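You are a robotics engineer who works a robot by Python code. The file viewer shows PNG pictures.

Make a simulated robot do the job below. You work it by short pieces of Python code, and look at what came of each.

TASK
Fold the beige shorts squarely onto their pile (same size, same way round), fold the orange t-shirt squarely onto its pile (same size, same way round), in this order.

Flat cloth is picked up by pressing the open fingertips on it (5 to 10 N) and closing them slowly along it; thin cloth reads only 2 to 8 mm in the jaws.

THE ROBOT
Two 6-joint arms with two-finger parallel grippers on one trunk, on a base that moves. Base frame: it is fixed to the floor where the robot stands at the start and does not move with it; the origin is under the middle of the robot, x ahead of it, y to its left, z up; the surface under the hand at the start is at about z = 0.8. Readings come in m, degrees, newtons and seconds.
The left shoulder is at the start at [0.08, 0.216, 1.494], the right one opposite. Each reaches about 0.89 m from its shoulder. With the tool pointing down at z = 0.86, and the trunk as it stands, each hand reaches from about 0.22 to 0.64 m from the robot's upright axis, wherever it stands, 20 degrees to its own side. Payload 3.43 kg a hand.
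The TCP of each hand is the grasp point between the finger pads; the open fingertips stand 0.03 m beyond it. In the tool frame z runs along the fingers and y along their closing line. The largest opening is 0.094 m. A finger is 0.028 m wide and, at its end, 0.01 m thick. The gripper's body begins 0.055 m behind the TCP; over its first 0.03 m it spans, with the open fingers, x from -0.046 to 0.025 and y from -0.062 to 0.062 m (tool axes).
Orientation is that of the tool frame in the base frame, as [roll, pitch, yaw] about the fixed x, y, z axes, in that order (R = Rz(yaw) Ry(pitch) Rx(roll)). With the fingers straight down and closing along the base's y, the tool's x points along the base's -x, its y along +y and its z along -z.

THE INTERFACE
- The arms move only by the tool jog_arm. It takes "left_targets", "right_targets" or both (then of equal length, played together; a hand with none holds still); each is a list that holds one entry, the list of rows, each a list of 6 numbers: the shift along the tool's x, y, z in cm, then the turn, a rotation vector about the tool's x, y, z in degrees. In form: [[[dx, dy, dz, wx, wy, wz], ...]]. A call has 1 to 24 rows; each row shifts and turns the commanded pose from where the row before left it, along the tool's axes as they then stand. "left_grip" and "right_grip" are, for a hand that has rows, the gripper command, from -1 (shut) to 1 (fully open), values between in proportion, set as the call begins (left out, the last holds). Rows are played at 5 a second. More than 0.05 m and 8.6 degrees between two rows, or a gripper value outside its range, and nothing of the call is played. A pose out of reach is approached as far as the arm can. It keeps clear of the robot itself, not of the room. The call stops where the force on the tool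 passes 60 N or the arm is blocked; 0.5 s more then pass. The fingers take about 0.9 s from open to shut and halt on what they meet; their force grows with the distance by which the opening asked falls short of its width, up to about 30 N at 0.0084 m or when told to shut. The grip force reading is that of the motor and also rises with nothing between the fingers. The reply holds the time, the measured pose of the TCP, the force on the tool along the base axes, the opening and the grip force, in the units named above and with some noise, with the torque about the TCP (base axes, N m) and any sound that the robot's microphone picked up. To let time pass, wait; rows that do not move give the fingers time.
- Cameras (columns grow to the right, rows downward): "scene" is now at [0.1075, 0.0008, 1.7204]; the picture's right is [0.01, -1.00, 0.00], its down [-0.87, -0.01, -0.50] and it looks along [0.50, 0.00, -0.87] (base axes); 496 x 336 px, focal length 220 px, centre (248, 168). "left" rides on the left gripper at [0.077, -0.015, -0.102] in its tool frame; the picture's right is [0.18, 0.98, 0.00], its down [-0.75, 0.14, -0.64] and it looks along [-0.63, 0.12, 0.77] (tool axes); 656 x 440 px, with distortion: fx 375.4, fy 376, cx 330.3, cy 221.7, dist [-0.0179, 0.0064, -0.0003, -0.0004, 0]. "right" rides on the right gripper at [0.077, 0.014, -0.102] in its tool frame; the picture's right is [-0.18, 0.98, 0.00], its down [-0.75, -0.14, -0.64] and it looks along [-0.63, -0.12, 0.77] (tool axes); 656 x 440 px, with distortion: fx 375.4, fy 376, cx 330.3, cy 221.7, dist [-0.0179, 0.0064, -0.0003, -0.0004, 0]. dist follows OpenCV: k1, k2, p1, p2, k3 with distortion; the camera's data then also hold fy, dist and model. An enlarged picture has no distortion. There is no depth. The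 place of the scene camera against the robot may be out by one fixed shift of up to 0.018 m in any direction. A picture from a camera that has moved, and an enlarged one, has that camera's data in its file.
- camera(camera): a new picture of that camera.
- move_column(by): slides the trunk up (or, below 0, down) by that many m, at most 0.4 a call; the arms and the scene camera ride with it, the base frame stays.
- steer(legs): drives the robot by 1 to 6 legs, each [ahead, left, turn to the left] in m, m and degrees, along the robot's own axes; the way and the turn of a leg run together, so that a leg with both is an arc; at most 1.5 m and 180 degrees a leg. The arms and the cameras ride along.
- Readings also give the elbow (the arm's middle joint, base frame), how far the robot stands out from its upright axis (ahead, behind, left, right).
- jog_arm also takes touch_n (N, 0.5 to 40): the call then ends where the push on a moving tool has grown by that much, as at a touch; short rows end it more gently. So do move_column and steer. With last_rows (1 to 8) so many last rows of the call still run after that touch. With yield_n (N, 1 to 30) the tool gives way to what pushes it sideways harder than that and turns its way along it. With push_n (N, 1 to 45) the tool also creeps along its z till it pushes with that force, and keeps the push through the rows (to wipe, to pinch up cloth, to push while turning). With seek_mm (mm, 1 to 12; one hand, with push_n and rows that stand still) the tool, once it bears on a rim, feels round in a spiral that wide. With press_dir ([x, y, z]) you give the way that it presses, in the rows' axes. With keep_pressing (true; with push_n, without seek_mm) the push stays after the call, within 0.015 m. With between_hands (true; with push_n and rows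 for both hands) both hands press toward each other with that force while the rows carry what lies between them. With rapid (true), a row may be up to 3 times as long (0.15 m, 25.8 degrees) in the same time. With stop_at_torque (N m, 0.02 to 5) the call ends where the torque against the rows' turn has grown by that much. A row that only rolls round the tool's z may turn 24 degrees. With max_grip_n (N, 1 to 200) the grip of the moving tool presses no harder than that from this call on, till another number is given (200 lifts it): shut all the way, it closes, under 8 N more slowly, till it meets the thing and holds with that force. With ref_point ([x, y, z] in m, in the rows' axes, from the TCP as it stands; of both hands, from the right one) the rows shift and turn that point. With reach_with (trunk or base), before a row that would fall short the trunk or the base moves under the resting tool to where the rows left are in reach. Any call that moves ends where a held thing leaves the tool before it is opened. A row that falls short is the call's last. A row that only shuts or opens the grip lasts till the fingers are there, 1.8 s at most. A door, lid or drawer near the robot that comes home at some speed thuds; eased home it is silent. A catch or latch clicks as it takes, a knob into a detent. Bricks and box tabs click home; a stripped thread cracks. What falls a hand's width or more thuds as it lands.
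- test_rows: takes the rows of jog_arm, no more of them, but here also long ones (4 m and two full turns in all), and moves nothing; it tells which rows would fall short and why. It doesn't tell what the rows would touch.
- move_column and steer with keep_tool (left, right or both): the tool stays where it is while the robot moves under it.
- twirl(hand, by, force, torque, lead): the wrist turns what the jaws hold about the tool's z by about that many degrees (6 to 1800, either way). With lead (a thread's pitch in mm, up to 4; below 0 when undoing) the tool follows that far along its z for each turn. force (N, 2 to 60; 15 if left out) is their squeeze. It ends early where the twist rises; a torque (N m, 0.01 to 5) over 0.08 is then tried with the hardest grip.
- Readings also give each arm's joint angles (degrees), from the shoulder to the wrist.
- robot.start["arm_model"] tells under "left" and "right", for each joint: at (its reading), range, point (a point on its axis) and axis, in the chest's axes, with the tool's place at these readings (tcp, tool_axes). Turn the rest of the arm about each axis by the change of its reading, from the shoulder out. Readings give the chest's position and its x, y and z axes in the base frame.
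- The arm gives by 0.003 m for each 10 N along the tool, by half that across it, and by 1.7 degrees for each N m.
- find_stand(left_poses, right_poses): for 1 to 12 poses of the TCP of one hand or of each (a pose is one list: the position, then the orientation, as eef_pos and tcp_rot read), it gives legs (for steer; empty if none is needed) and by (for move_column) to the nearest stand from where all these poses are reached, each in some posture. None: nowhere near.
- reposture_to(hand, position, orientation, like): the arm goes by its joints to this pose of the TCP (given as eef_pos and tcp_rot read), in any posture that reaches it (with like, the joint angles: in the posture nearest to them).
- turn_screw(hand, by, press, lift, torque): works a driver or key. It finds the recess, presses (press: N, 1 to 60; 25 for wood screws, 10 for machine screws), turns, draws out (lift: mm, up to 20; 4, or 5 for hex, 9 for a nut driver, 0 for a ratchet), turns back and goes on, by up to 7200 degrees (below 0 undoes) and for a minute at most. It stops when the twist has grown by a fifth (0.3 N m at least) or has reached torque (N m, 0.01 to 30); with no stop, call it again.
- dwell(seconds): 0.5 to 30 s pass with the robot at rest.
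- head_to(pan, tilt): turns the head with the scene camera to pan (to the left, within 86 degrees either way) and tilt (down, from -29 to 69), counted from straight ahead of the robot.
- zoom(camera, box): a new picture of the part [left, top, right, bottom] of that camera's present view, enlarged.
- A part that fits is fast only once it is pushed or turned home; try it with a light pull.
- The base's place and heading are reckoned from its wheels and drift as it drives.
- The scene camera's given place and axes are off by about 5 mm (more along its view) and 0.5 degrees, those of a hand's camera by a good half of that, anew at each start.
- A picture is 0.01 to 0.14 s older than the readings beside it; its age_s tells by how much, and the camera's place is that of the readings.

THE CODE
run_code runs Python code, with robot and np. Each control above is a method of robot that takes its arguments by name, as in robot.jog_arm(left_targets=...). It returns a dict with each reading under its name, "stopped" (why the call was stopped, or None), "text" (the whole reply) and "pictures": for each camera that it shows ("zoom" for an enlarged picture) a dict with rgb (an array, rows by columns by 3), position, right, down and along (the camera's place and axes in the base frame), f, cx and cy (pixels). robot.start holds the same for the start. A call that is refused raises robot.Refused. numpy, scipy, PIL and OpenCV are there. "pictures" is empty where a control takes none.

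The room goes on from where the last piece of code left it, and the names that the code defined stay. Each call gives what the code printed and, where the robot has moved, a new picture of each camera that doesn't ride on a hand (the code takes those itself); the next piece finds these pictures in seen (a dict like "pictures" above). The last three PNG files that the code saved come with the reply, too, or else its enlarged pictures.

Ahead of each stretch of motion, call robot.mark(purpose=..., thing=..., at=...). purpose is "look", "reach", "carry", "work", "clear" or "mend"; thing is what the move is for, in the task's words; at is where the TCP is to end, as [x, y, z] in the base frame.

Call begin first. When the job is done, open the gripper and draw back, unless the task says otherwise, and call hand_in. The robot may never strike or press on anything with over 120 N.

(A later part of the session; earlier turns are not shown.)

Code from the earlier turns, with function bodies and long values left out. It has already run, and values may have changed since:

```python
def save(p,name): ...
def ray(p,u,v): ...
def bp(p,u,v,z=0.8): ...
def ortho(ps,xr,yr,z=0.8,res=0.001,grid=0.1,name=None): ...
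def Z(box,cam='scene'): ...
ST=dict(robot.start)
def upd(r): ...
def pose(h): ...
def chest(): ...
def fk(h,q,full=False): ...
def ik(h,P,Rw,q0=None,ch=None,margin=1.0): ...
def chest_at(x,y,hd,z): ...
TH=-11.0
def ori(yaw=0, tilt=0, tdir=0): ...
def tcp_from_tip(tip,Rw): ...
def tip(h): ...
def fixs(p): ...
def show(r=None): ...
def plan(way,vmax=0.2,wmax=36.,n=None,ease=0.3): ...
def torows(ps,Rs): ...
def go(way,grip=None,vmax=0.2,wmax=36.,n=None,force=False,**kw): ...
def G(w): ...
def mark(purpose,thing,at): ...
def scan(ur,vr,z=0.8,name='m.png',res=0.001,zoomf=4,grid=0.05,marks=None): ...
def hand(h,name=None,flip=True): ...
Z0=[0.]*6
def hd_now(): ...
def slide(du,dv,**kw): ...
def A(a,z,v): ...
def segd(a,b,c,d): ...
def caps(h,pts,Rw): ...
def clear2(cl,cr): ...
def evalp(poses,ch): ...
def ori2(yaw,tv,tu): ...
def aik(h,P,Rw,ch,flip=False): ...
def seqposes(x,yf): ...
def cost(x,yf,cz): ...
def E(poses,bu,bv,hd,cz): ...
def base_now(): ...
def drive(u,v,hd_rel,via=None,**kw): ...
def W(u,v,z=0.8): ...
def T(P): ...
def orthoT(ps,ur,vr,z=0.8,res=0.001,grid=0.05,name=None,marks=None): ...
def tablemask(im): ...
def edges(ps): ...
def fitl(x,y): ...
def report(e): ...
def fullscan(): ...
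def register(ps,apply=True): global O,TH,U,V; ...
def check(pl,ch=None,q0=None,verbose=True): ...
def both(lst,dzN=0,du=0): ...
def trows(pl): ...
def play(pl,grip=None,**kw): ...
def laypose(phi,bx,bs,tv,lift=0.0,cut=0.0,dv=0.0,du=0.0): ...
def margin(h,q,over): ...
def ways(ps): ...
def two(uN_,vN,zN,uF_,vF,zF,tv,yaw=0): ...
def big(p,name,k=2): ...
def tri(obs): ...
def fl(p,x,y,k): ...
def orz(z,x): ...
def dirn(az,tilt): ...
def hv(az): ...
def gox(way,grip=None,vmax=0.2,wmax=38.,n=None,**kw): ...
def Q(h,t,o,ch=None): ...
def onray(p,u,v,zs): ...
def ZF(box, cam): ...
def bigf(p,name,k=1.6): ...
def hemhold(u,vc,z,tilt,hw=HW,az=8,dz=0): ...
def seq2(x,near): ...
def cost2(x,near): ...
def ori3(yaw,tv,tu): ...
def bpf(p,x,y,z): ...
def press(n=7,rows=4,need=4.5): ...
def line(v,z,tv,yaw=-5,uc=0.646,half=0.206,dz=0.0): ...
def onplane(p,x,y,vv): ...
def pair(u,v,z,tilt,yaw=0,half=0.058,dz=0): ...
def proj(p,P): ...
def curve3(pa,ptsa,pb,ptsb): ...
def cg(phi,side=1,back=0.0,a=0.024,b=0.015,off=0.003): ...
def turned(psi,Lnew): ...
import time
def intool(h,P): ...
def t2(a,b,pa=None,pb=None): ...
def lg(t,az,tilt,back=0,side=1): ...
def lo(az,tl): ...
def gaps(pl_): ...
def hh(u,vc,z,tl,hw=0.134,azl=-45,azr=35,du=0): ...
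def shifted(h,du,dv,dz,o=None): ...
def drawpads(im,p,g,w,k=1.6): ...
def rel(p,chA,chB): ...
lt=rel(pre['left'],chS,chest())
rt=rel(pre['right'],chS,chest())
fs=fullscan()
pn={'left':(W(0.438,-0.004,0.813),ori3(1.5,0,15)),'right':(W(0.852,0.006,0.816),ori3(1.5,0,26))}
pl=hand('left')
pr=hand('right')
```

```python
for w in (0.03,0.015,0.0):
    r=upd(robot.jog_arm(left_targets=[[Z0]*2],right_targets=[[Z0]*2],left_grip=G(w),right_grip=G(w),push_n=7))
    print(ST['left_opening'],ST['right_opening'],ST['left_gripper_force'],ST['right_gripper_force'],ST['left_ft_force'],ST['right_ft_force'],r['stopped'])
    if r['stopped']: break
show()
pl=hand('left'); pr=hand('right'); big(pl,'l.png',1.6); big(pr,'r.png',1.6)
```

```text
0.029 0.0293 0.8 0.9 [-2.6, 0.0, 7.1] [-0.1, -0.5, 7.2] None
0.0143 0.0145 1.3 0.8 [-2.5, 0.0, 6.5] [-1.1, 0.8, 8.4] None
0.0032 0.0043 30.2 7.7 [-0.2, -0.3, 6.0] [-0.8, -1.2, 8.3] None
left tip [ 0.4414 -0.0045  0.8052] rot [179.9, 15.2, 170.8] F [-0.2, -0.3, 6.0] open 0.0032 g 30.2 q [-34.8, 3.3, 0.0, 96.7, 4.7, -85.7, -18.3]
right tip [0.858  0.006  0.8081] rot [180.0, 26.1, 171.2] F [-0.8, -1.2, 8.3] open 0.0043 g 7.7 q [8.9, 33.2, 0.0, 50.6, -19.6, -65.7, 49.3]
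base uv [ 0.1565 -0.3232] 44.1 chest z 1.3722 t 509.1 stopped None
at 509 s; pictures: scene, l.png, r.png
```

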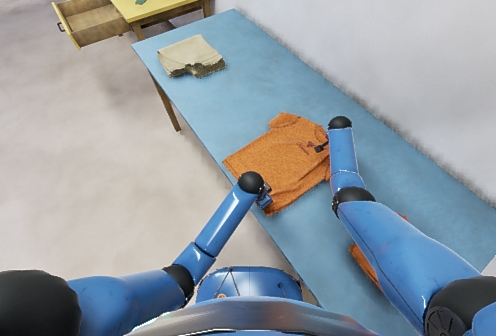

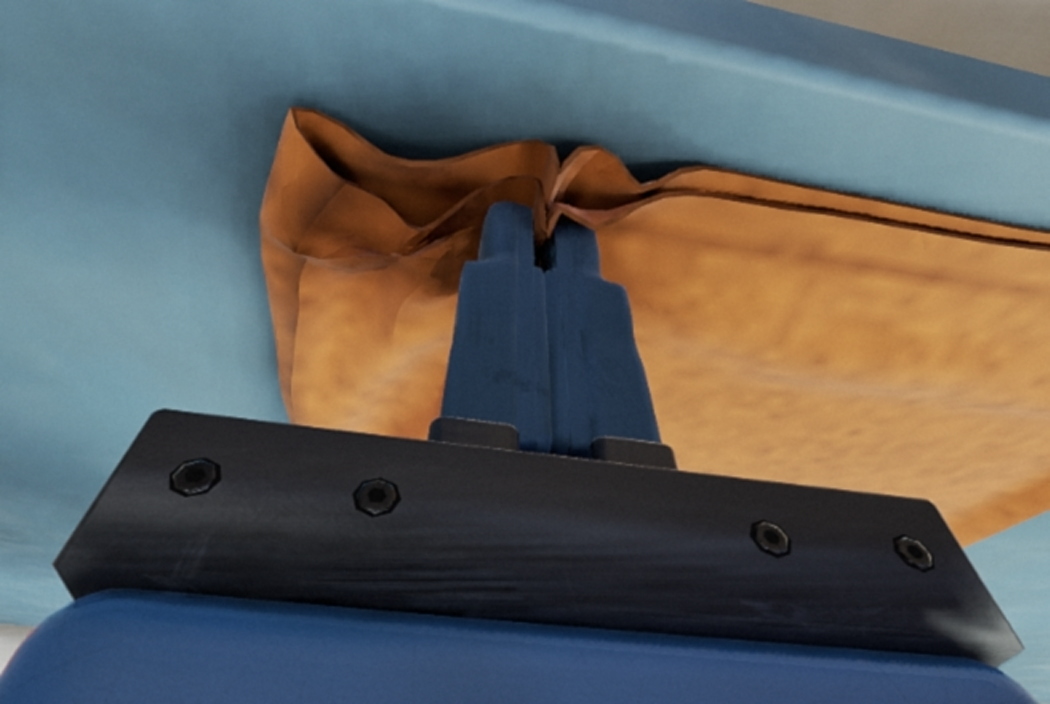

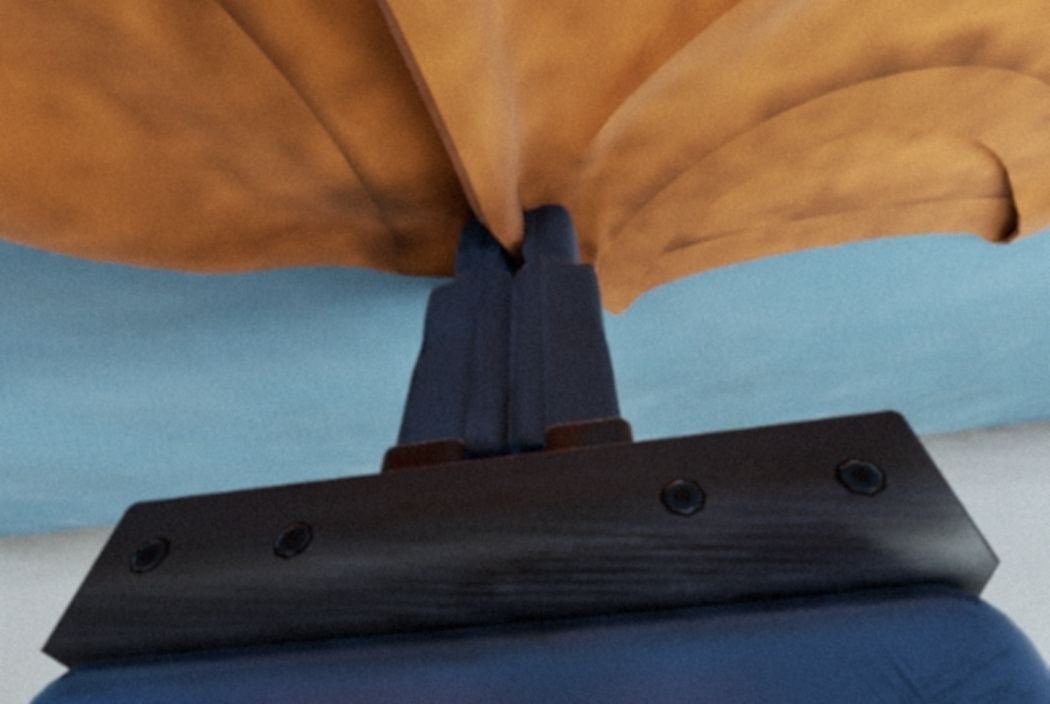

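```python
def ln(v,z,tv,yaw=-1,half=0.209): return line(v,z,tv,yaw,uc=0.648,half=half)
up=[ln(0.003,0.86,5,1.5),ln(0.03,1.0,26,0.5),ln(0.08,1.155,48,-1)]
fw=[ln(0.115,1.125,48),ln(0.155,1.075,46),ln(0.215,1.02,44),ln(0.242,0.985,44)]
bk=[ln(0.225,0.953,46),ln(0.185,0.918,48),ln(0.153,0.875,50),ln(0.118,0.848,52),ln(0.082,0.83,54)]
E(up+fw+bk,0.1565,-0.3232,44.1-TH,1.372)
mark('work','orange t-shirt',tcp_from_tip(*bk[-1]['left']))
gox(ways(up),vmax=0.16,wmax=30); show(); time.sleep(1.0)
pl=hand('left'); pr=hand('right'); big(pl,'l.png',1.6); big(pr,'r.png',1.6)
z1=fixs(Z([170,50,390,220])); big(z1,'z1.png',2)
```

```text
margin 2.3 clear 0.13
    ('left', [-37.0, 3.0, 107.0, -1.0, -94.0, -17.0], 1.01)
    ('right', [10.0, 29.0, 67.0, -15.0, -74.0, 45.0], 1.07)
    0.142
    ('left', [-45.0, 9.0, 122.0, -23.0, -110.0, -25.0], 1.02)
    ('right', [14.0, 28.0, 92.0, 1.0, -83.0, 46.0], 1.07)
    0.13
    ('left', [-46.0, 21.0, 130.0, -46.0, -113.0, -49.0], 1.05)
    ('right', [15.0, 34.0, 102.0, 13.0, -85.0, 57.0], 1.09)
    0.149
    ('left', [-41.0, 18.0, 127.0, -41.0, -106.0, -47.0], 1.04)
    ('right', [12.0, 35.0, 95.0, 11.0, -78.0, 58.0], 1.09)
    0.166
    ('left', [-34.0, 14.0, 122.0, -34.0, -98.0, -44.0], 1.03)
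    ('right', [9.0, 36.0, 84.0, 8.0, -69.0, 59.0], 1.1)
    0.183
    ('left', [-25.0, 13.0, 112.0, -27.0, -87.0, -44.0], 1.03)
    ('right', [4.0, 42.0, 64.0, 3.0, -56.0, 61.0], 1.13)
    0.196
    ('left', [-22.0, 13.0, 106.0, -25.0, -80.0, -44.0], 1.03)
    ('right', [3.0, 46.0, 50.0, 2.0, -46.0, 63.0], 1.15)
    0.2
    ('left', [-25.0, 9.0, 104.0, -29.0, -74.0, -39.0], 1.02)
    ('right', [4.0, 42.0, 50.0, 5.0, -41.0, 61.0], 1.13)
    0.193
    ('left', [-31.0, 5.0, 102.0, -35.0, -71.0, -31.0], 1.01)
    ('right', [7.0, 35.0, 56.0, 10.0, -38.0, 55.0], 1.09)
    0.177
    ('left', [-36.0, 2.0, 97.0, -42.0, -67.0, -21.0], 1.01)
    ('right', [10.0, 30.0, 55.0, 18.0, -32.0, 48.0], 1.08)
    0.166
    ('left', [-42.0, 0.0, 93.0, -48.0, -66.0, -11.0], 1.01)
    ('right', [13.0, 26.0, 56.0, 27.0, -29.0, 38.0], 1.06)
    0.153
    ('left', [-49.0, -1.0, 89.0, -53.0, -68.0, -3.0], 1.01)
    ('right', [16.0, 22.0, 58.0, 37.0, -28.0, 28.0], 1.05)
    0.138
left n 13 err 0.0000@0 elb z 1.01 body z 0.881 qmin [ -46.    3.   97.  -46. -113.  -49.] qmax [-35.  21. 129.   5. -86. -17.] dq 5.0
right n 13 err 0.0000@12 elb z 1.07 body z 0.873 qmin [  9.  27.  50. -20. -85.  44.] qmax [ 15.  35. 101.  13. -66.  57.] dq 9.0
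arm clearance 0.126@5
left tip [0.4396 0.0851 1.1499] rot [131.2, 9.7, 157.5] F [-0.7, -0.2, -0.5] open 0.0032 g 30.4 q [-46.4, 20.8, 0.0, 129.1, -46.2, -112.2, -48.8]
right tip [0.8579 0.0768 1.1527] rot [129.1, 17.1, 148.5] F [-0.2, 1.3, -1.4] open 0.004 g 6.8 q [15.3, 34.2, 0.0, 101.5, 13.0, -84.0, 57.1]
base uv [ 0.1565 -0.3232] 44.1 chest z 1.3721 t 512.2 stopped None
at 514 s; pictures: scene, l.png, r.png, z1.png
```

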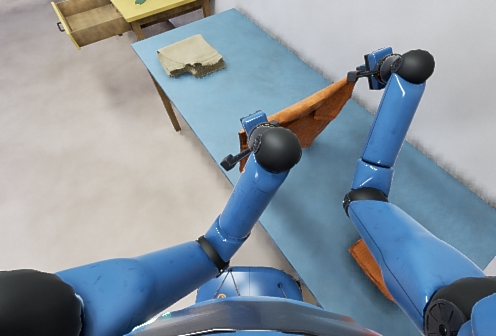

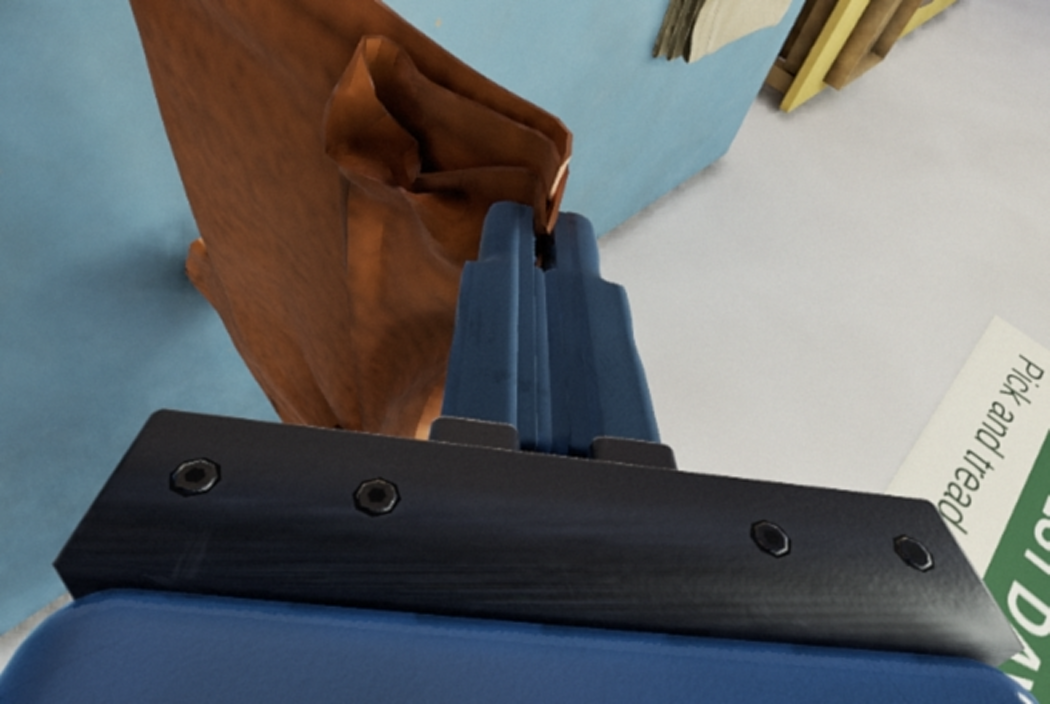

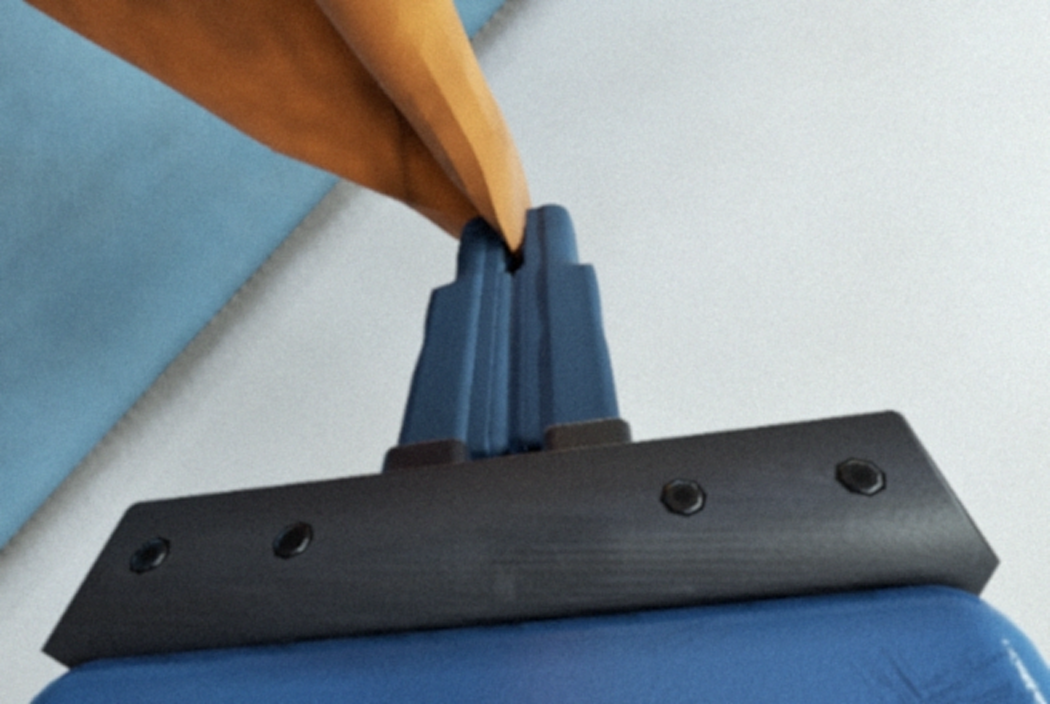

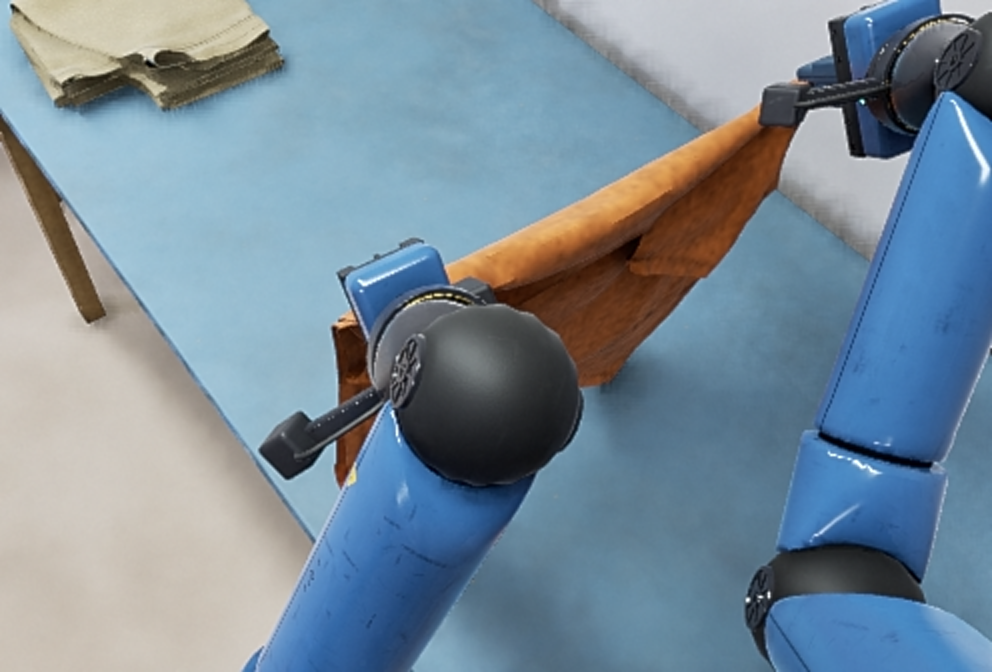

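```python
gox(ways(fw),{'right':-1,'left':-1},vmax=0.12,wmax=30); show()
pl=hand('left'); pr=hand('right'); big(pl,'l.png',1.6); big(pr,'r.png',1.6)
z1=fixs(Z([190,70,360,200])); big(z1,'z1.png',2)
```

```text
left n 12 err 0.0000@8 elb z 1.03 body z 0.996 qmin [ -46.   13.  106.  -46. -112.  -49.] qmax [-22.  21. 129. -25. -80. -44.] dq 3.0
right n 12 err 0.0000@2 elb z 1.09 body z 0.991 qmin [  3.  34.  49.   2. -84.  57.] qmax [ 15.  46. 101.  13. -46.  63.] dq 7.0
arm clearance 0.148@0
left tip [0.4397 0.2451 0.9852] rot [134.9, 10.9, 158.1] F [-0.8, -0.7, -0.4] open 0.0032 g 30.0 q [-22.2, 13.1, 0.0, 105.8, -25.2, -79.7, -43.7]
right tip [0.856  0.2389 0.9868] rot [132.8, 18.4, 149.7] F [0.4, 0.5, -2.9] open 0.004 g 6.7 q [2.6, 45.8, 0.0, 49.6, 1.9, -45.5, 63.1]
base uv [ 0.1565 -0.3232] 44.1 chest z 1.3721 t 516.5 stopped None
at 517 s; pictures: scene, l.png, r.png, z1.png
```

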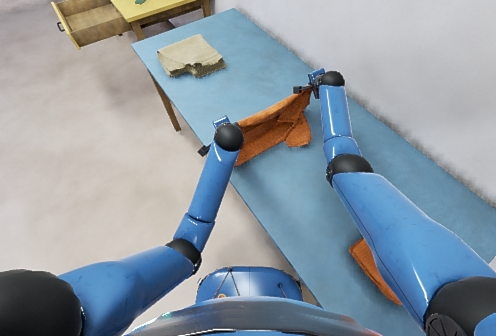

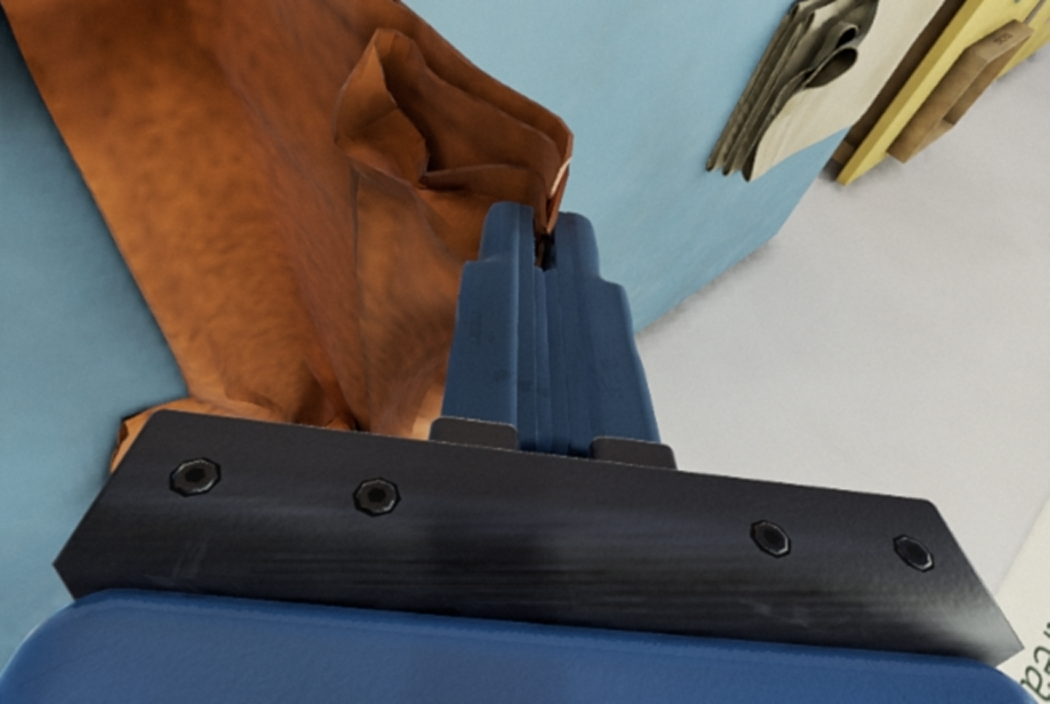

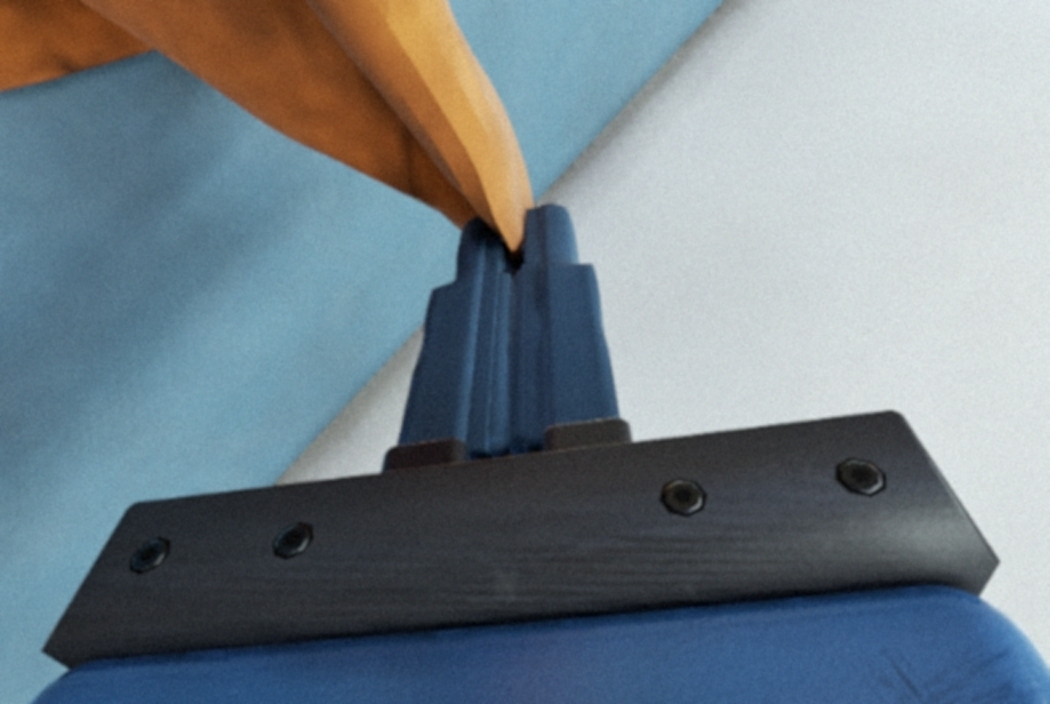

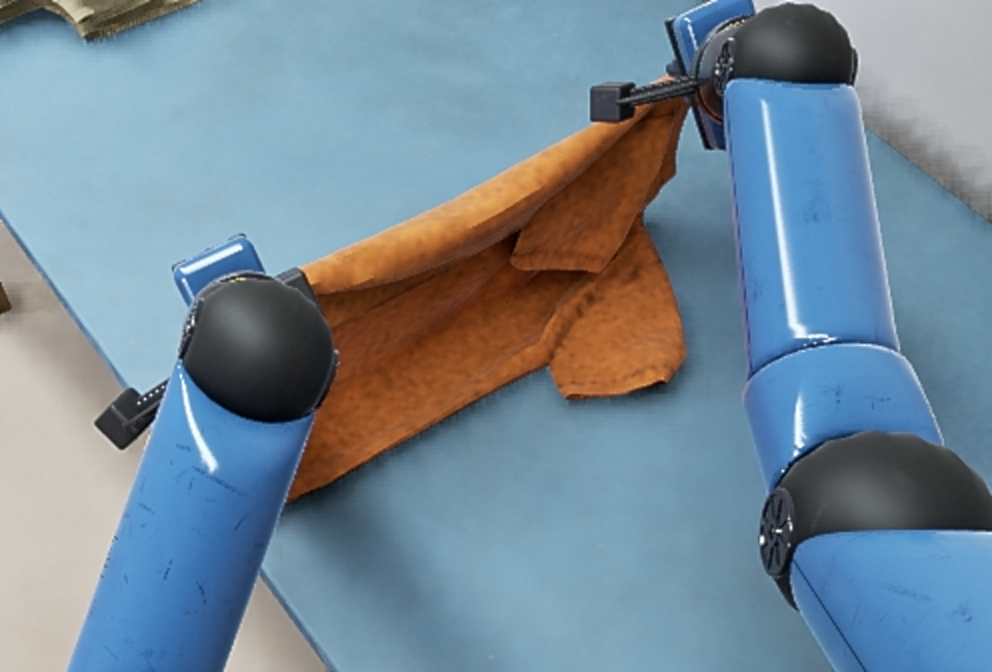

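```python
orthoT([z1],(0.35,0.95),(-0.05,0.45),0.803,0.0007,0.05,'m.png')
orthoT([pl],(0.35,0.95),(-0.05,0.45),0.803,0.0007,0.05,'l.png')
```

```text
at 517 s; pictures: m.png, l.png
```

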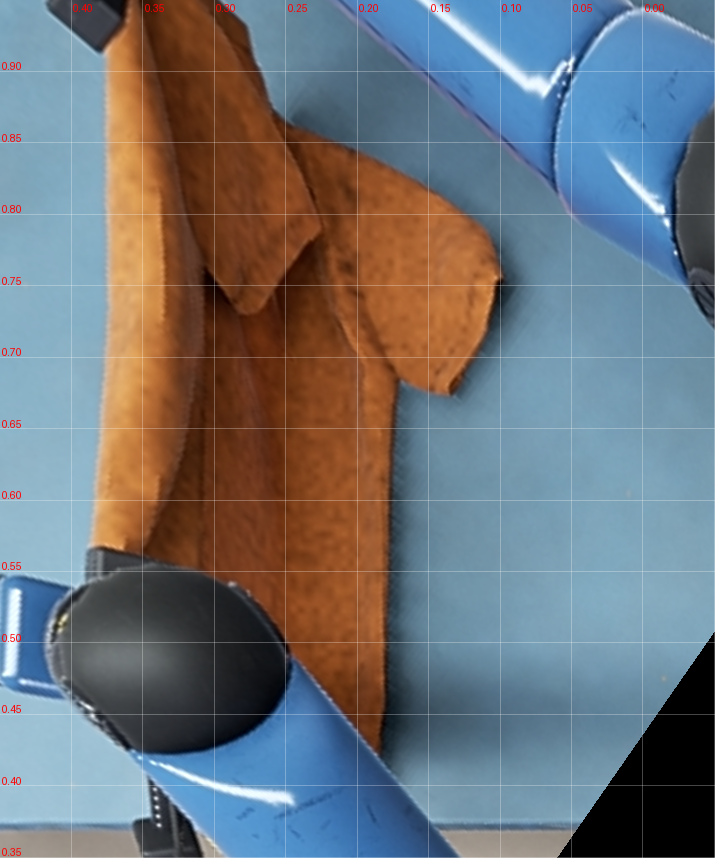

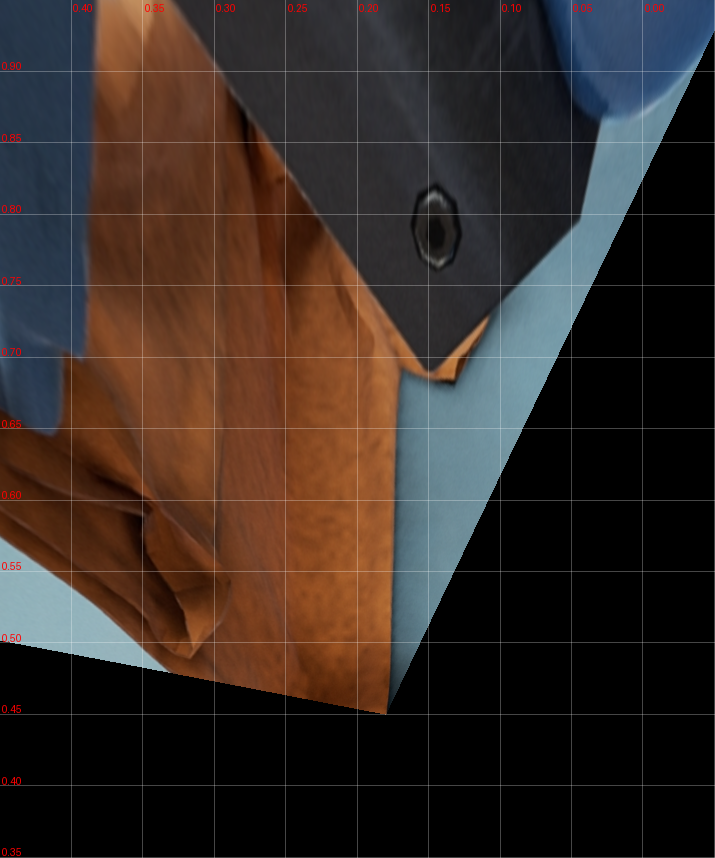

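```python
bk=[ln(0.222,0.955,46),ln(0.181,0.920,48),ln(0.149,0.878,50),ln(0.114,0.850,52),ln(0.081,0.831,54)]
gox(ways(bk),vmax=0.11,wmax=30); show()
pl=hand('left'); pr=hand('right'); big(pl,'l.png',1.6); big(pr,'r.png',1.6)
ps=scan((0.35,0.95),(-0.1,0.4),0.808,'m.png',res=0.0007)
```

```text
left n 12 err 0.0000@12 elb z 1.01 body z 0.825 qmin [-49.  -0.  89. -53. -80. -44.] qmax [-22.  13. 106. -25. -67.  -3.] dq 5.0
right n 12 err 0.0000@1 elb z 1.05 body z 0.821 qmin [  3.  22.  49.   2. -45.  28.] qmax [ 17.  46.  58.  37. -29.  63.] dq 5.0
arm clearance 0.137@12
left tip [0.438  0.0847 0.8307] rot [125.4, 8.6, 156.4] F [-1.2, -0.1, 1.4] open 0.0032 g 29.9 q [-48.7, -0.5, 0.0, 89.3, -52.7, -68.9, -3.4]
right tip [0.8571 0.0771 0.8334] rot [123.1, 14.9, 147.1] F [0.2, 1.9, -1.5] open 0.004 g 6.0 q [16.7, 21.4, 0.0, 58.7, 37.2, -28.8, 27.8]
base uv [ 0.1565 -0.3232] 44.1 chest z 1.3721 t 519.7 stopped None
at 520 s; pictures: scene, l.png, r.png, m.png
```

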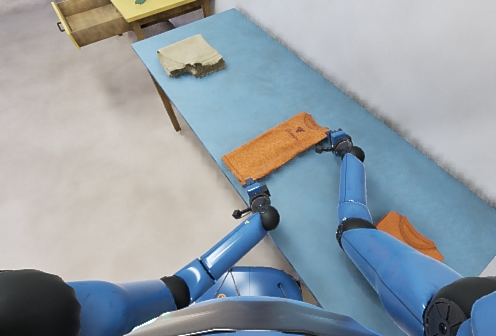

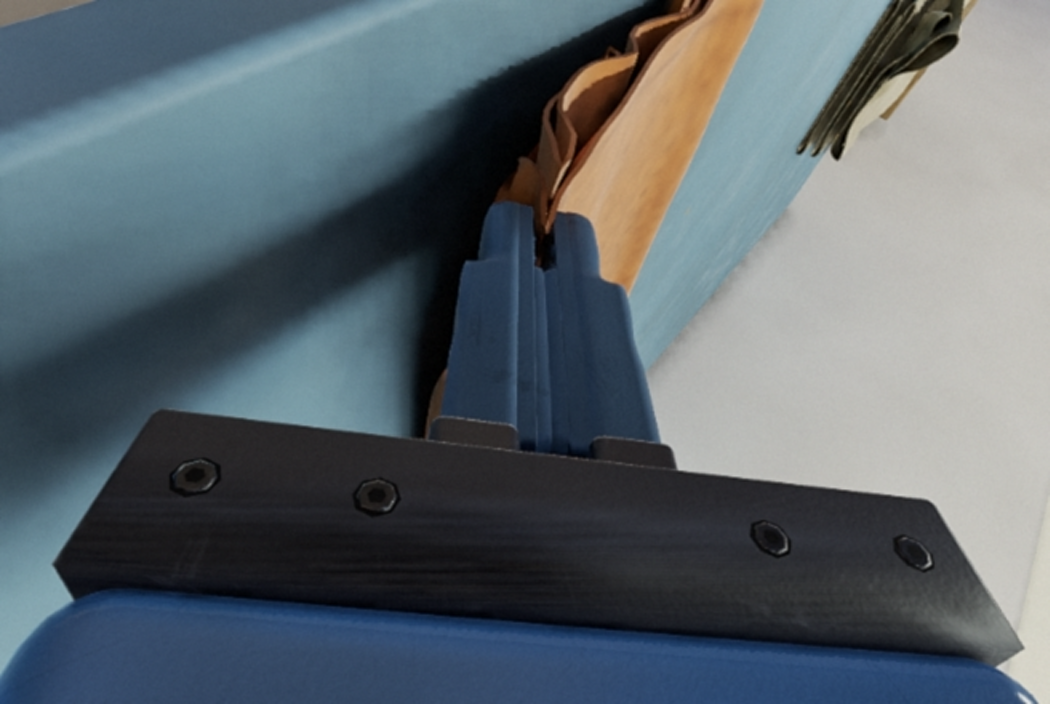

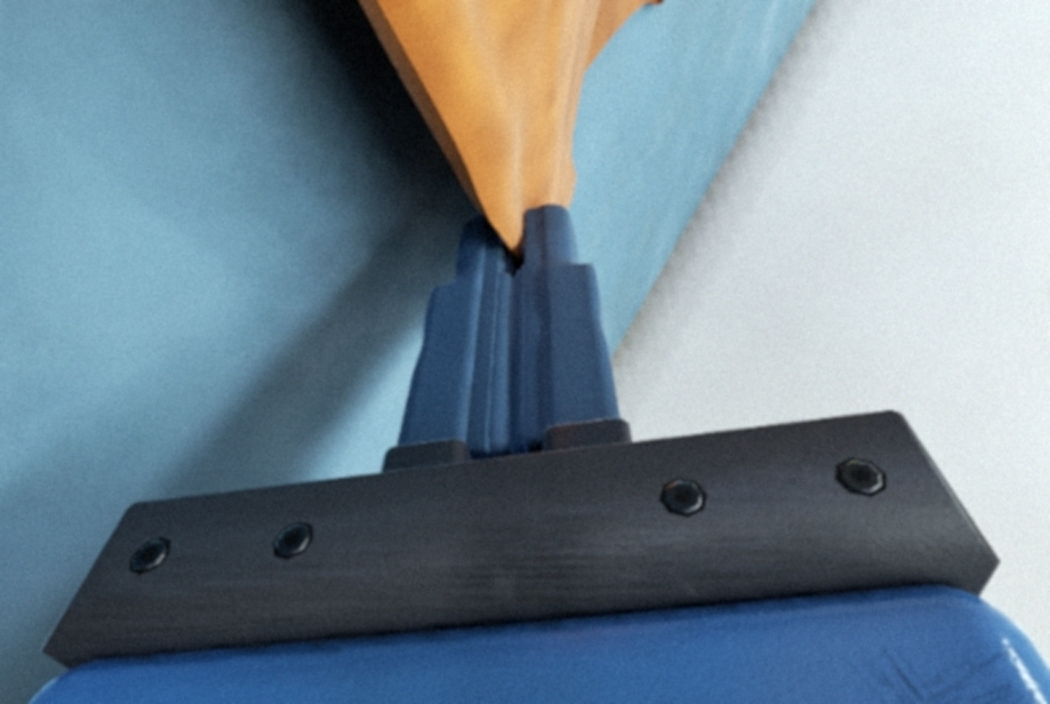

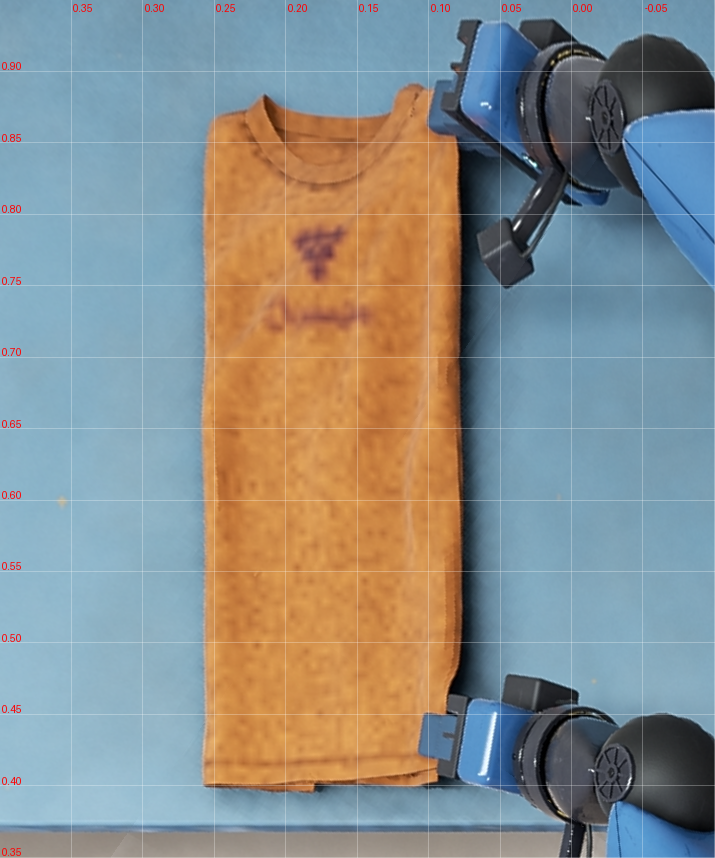

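```python
zl=Z([280,0,480,160],'left'); bigf(zl,'l.png',1.6)
z1=fixs(Z([215,140,285,200])); big(z1,'z1.png',2)
z3=fixs(Z([260,110,340,175])); big(z3,'z3.png',2)
```

```text
at 520 s; pictures: l.png, z1.png, z3.png
```

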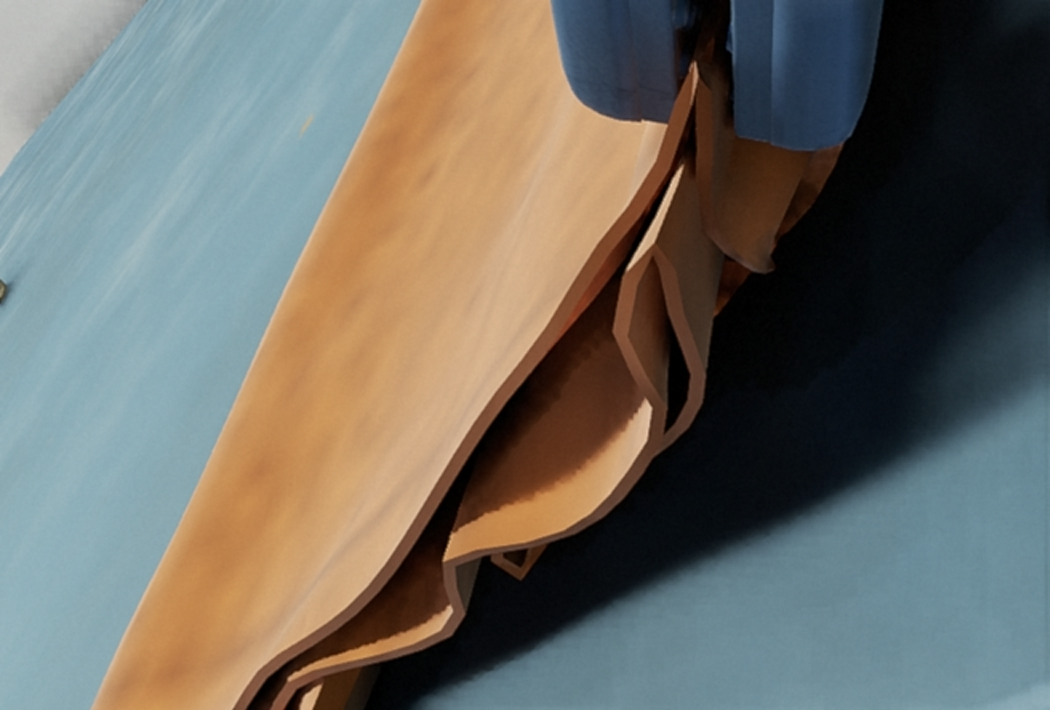

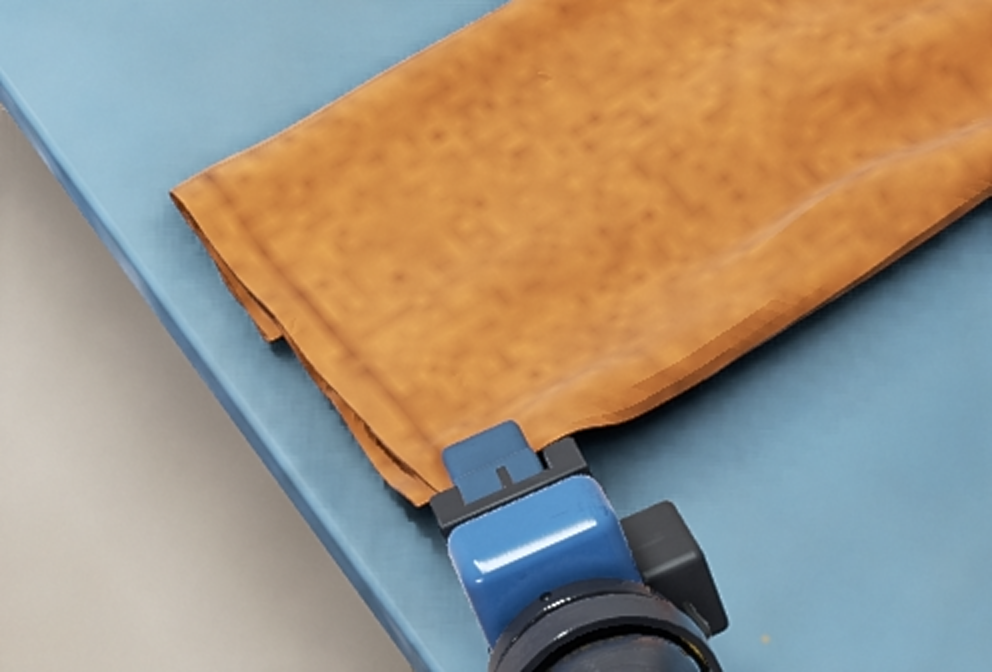

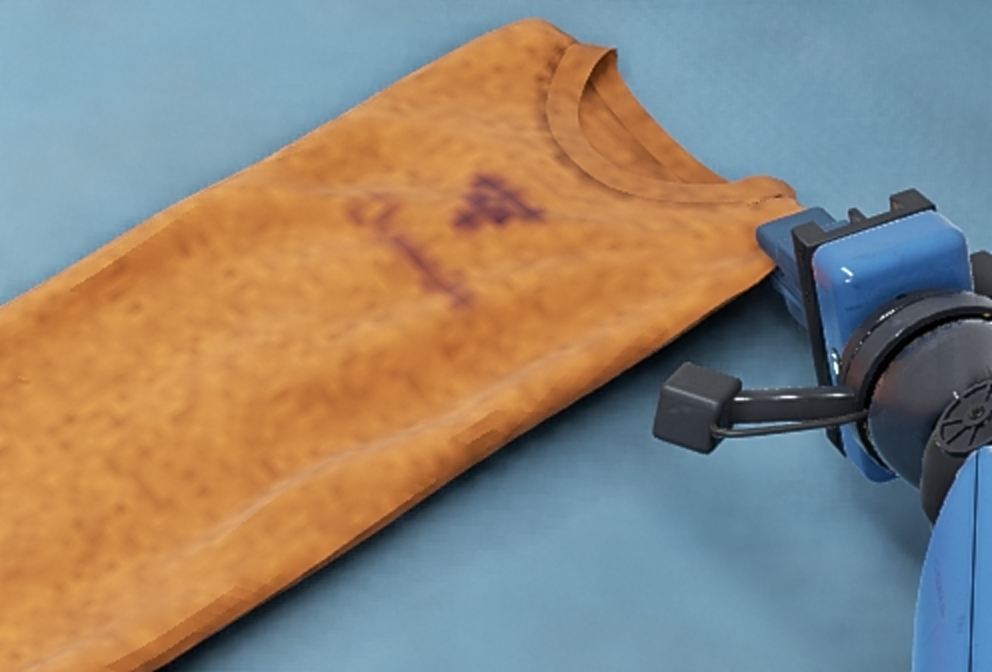

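```python
mark('clear','orange t-shirt',tcp_from_tip(*ln(0.02,0.91,40)['left']))
upd(robot.jog_arm(left_targets=[[Z0]*2],right_targets=[[Z0]*2],left_grip=G(0.02),right_grip=G(0.02)))
out=[ln(0.058,0.838,52),ln(0.045,0.87,44),ln(0.045,0.92,32)]
pl_=plan(ways(out),0.1,30); ok=check(pl_); t=trows(pl_); print(ok,t[:700])
if ok and 'every row' in t:
    play(pl_); show()
    ps=scan((0.35,0.95),(-0.1,0.4),0.808,'m.png',res=0.0007)
    pl=hand('left'); pr=hand('right'); bigf(pl,'l.png',1.6); bigf(pr,'r.png',1.6)
```

```text
left n 7 err 0.0000@0 elb z 1.01 body z 0.825 qmin [-52.  -1.  89. -53. -91. -22.] qmax [-44.   2. 113. -27. -69.  -3.] dq 6.0
right n 7 err 0.0000@0 elb z 1.04 body z 0.821 qmin [ 15.  18.  59.   4. -65.  28.] qmax [ 18.  23.  83.  37. -29.  48.] dq 9.0
arm clearance 0.116@3
True every row is in reach
left tip [0.4394 0.0483 0.9202] rot [147.1, 12.2, 160.0] F [-1.2, 0.0, -1.5] open 0.0203 g 0.1 q [-44.4, 2.5, 0.0, 112.6, -26.8, -91.8, -22.6]
right tip [0.8572 0.0414 0.922 ] rot [145.1, 21.8, 154.0] F [-0.5, 0.9, -2.0] open 0.02 g 0.2 q [14.6, 22.5, 0.0, 83.1, 4.7, -65.4, 48.2]
base uv [ 0.1565 -0.3232] 44.1 chest z 1.3721 t 523.3 stopped None
at 523 s; pictures: scene, m.png, l.png, r.png
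```

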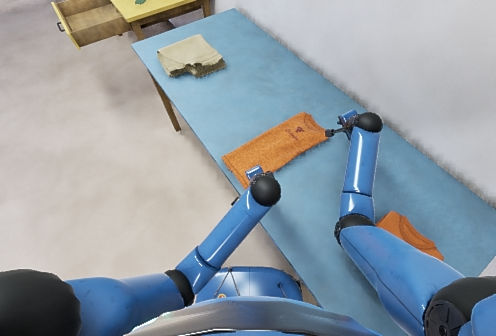

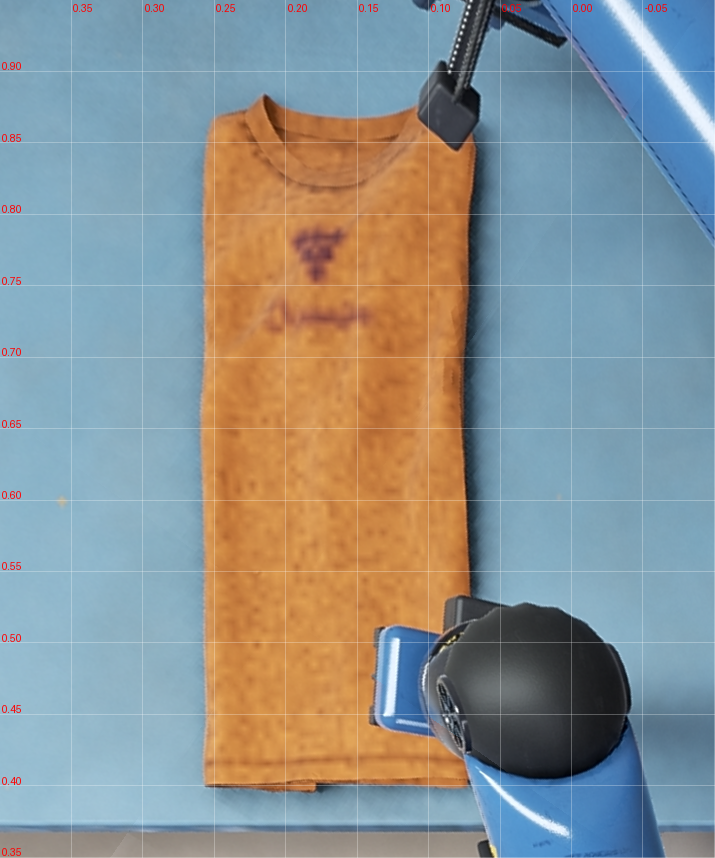

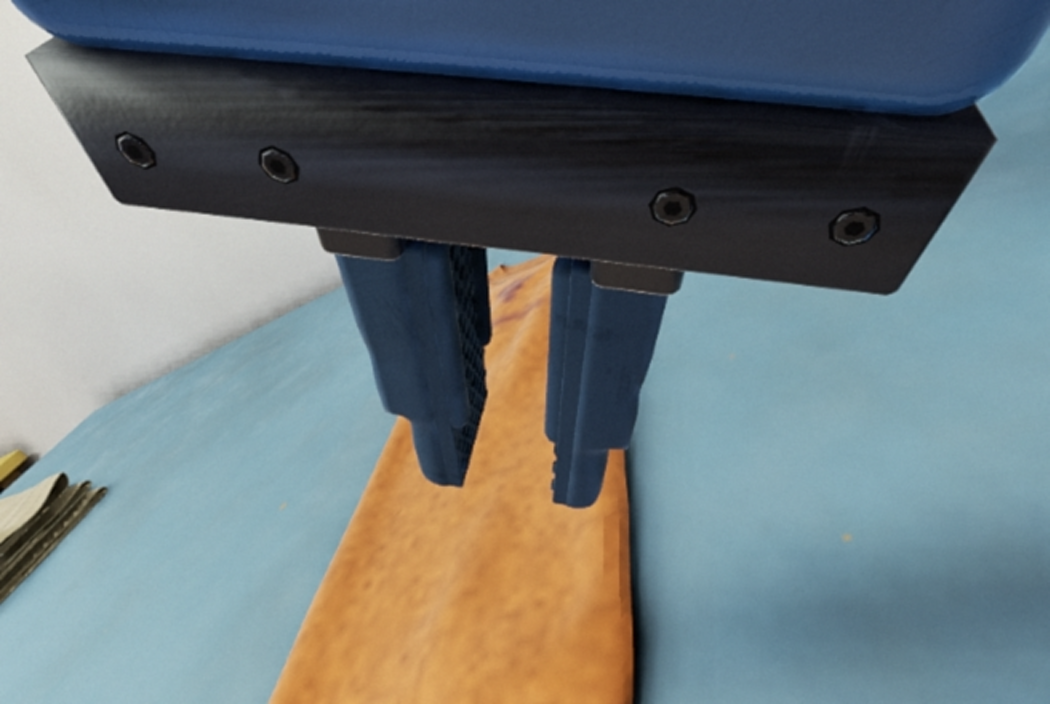

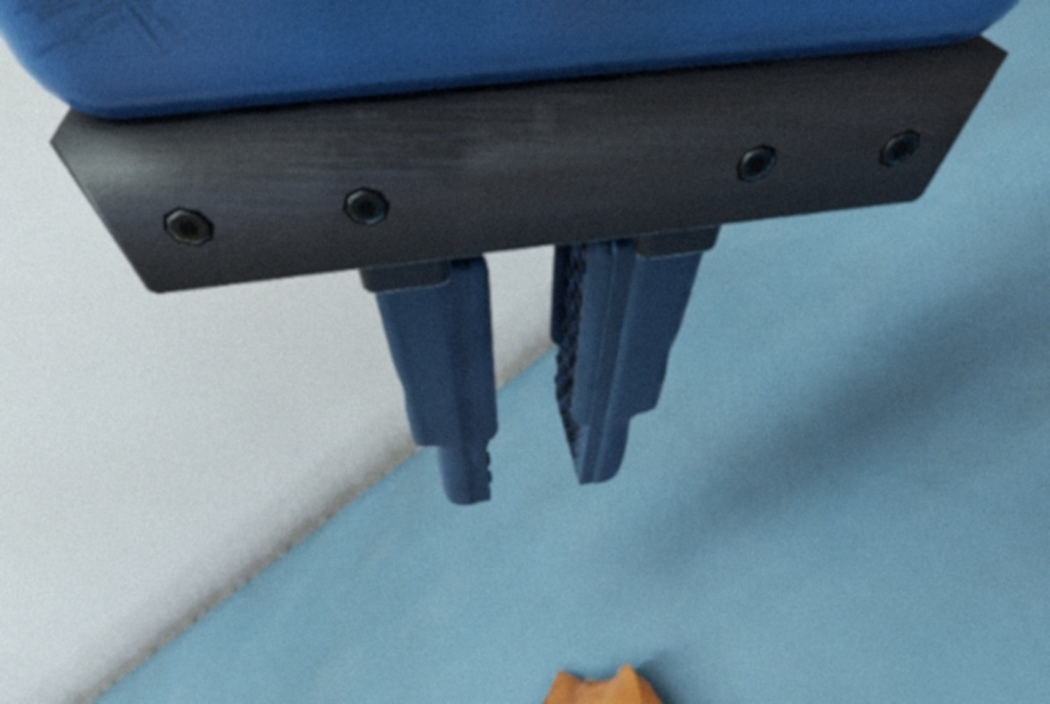

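```python
SP=5
BU,BV=0.08,0.125
E([pair(0.637,0.165,0.81,8,0,0.07),pair(0.66,0.165,0.95,25,0,0.07),pair(0.72,0.165,1.125,46,0,0.07)],BU,BV,0,1.372)
E([pair(0.84,-0.388,1.10,48,0,0.07),pair(0.70,-0.388,0.99,50,0,0.07),pair(0.565,-0.388,0.885,55,0,0.07),pair(0.53,-0.388,0.90,55,0,0.07)],BU,-0.35,0,1.372)
b=W(BU,BV); chF=chest_at(b[0],b[1],TH,1.372)
pp=pair(0.637,0.165,0.92,8,0,0.07); tr={h:rel(pp[h],chF,chest()) for h in pp}
pl_=plan(ways([tr]),0.2,42); ok=check(pl_); t=trows(pl_); print(ok,t[:700])
```

```text
margin 18.0 clear 0.059
    ('left', [-11.0, 16.0, 83.0, 3.0, -89.0, -79.0], 1.03)
    ('right', [-20.0, 19.0, 77.0, 2.0, -87.0, -70.0], 1.04)
    0.059
    ('left', [-12.0, 13.0, 108.0, -0.0, -96.0, -79.0], 1.03)
    ('right', [-22.0, 17.0, 103.0, -5.0, -95.0, -70.0], 1.04)
    0.059
    ('left', [-12.0, 24.0, 119.0, -4.0, -97.0, -82.0], 1.06)
    ('right', [-23.0, 27.0, 114.0, -11.0, -96.0, -75.0], 1.07)
    0.059
margin 24.1 clear 0.059
    ('left', [-18.0, 37.0, 87.0, -8.0, -77.0, -76.0], 1.11)
    ('right', [-10.0, 35.0, 92.0, -2.0, -79.0, -83.0], 1.1)
    0.059
    ('left', [-24.0, 10.0, 108.0, -14.0, -70.0, -69.0], 1.02)
    ('right', [-14.0, 6.0, 113.0, -6.0, -70.0, -79.0], 1.02)
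    0.059
    ('left', [-37.0, -14.0, 112.0, -33.0, -52.0, -46.0], 1.01)
    ('right', [-22.0, -20.0, 117.0, -19.0, -44.0, -63.0], 1.02)
    0.059
    ('left', [-42.0, -18.0, 118.0, -36.0, -56.0, -42.0], 1.02)
    ('right', [-26.0, -25.0, 123.0, -23.0, -47.0, -59.0], 1.03)
    0.059
left n 20 err 0.0000@6 elb z 1.01 body z 0.952 qmin [ -44.    3.   98.  -27. -108.  -78.] qmax [-11.  19. 114.   4. -92. -23.] dq 3.0
right n 20 err 0.0000@0 elb z 1.03 body z 0.944 qmin [ -20.   16.   83.    2. -106.  -69.] qmax [ 15.  23.  97.  14. -65.  48.] dq 8.0
arm clearance 0.059@20
True every row is in reach
at 523 s; pictures: scene
```

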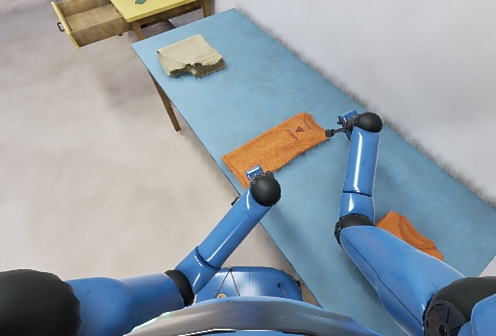

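```python
mark('reach','orange t-shirt',tcp_from_tip(*pair(0.637,0.165,0.81,8,0,0.07)['left']))
play(pl_,{'left':G(0.07),'right':G(0.07)})
drive(BU,BV,0); fs=fullscan(); register(fs); show()
ps=scan((0.35,0.95),(-0.1,0.45),0.808,'m.png',res=0.0007)
pl=hand('left'); pr=hand('right')
orthoT([pl],(0.35,0.95),(-0.1,0.45),0.808,0.0007,0.05,'l.png'); orthoT([pr],(0.35,0.95),(-0.1,0.45),0.808,0.0007,0.05,'r.png')
```

```text
reg 1.83 [ 0.0153 -0.0341] {'near': 74, 'far': 171, 'left': 26, 'right': 76}
left tip [0.6254 0.2552 0.9198] rot [171.9, 5.3, 80.6] F [0.5, 1.0, -0.4] open 0.0703 g 0.1 q [-10.6, 18.8, 0.0, 98.0, 4.0, -107.8, -78.0]
right tip [0.6252 0.1148 0.9215] rot [-172.1, 5.1, -98.3] F [0.1, 0.2, -1.5] open 0.07 g 0.1 q [-20.3, 22.4, 0.0, 92.9, 2.1, -106.2, -69.2]
base uv [0.0677 0.1491] -9.1 chest z 1.3721 t 531.2 stopped None
at 531 s; pictures: scene, m.png, l.png, r.png
```

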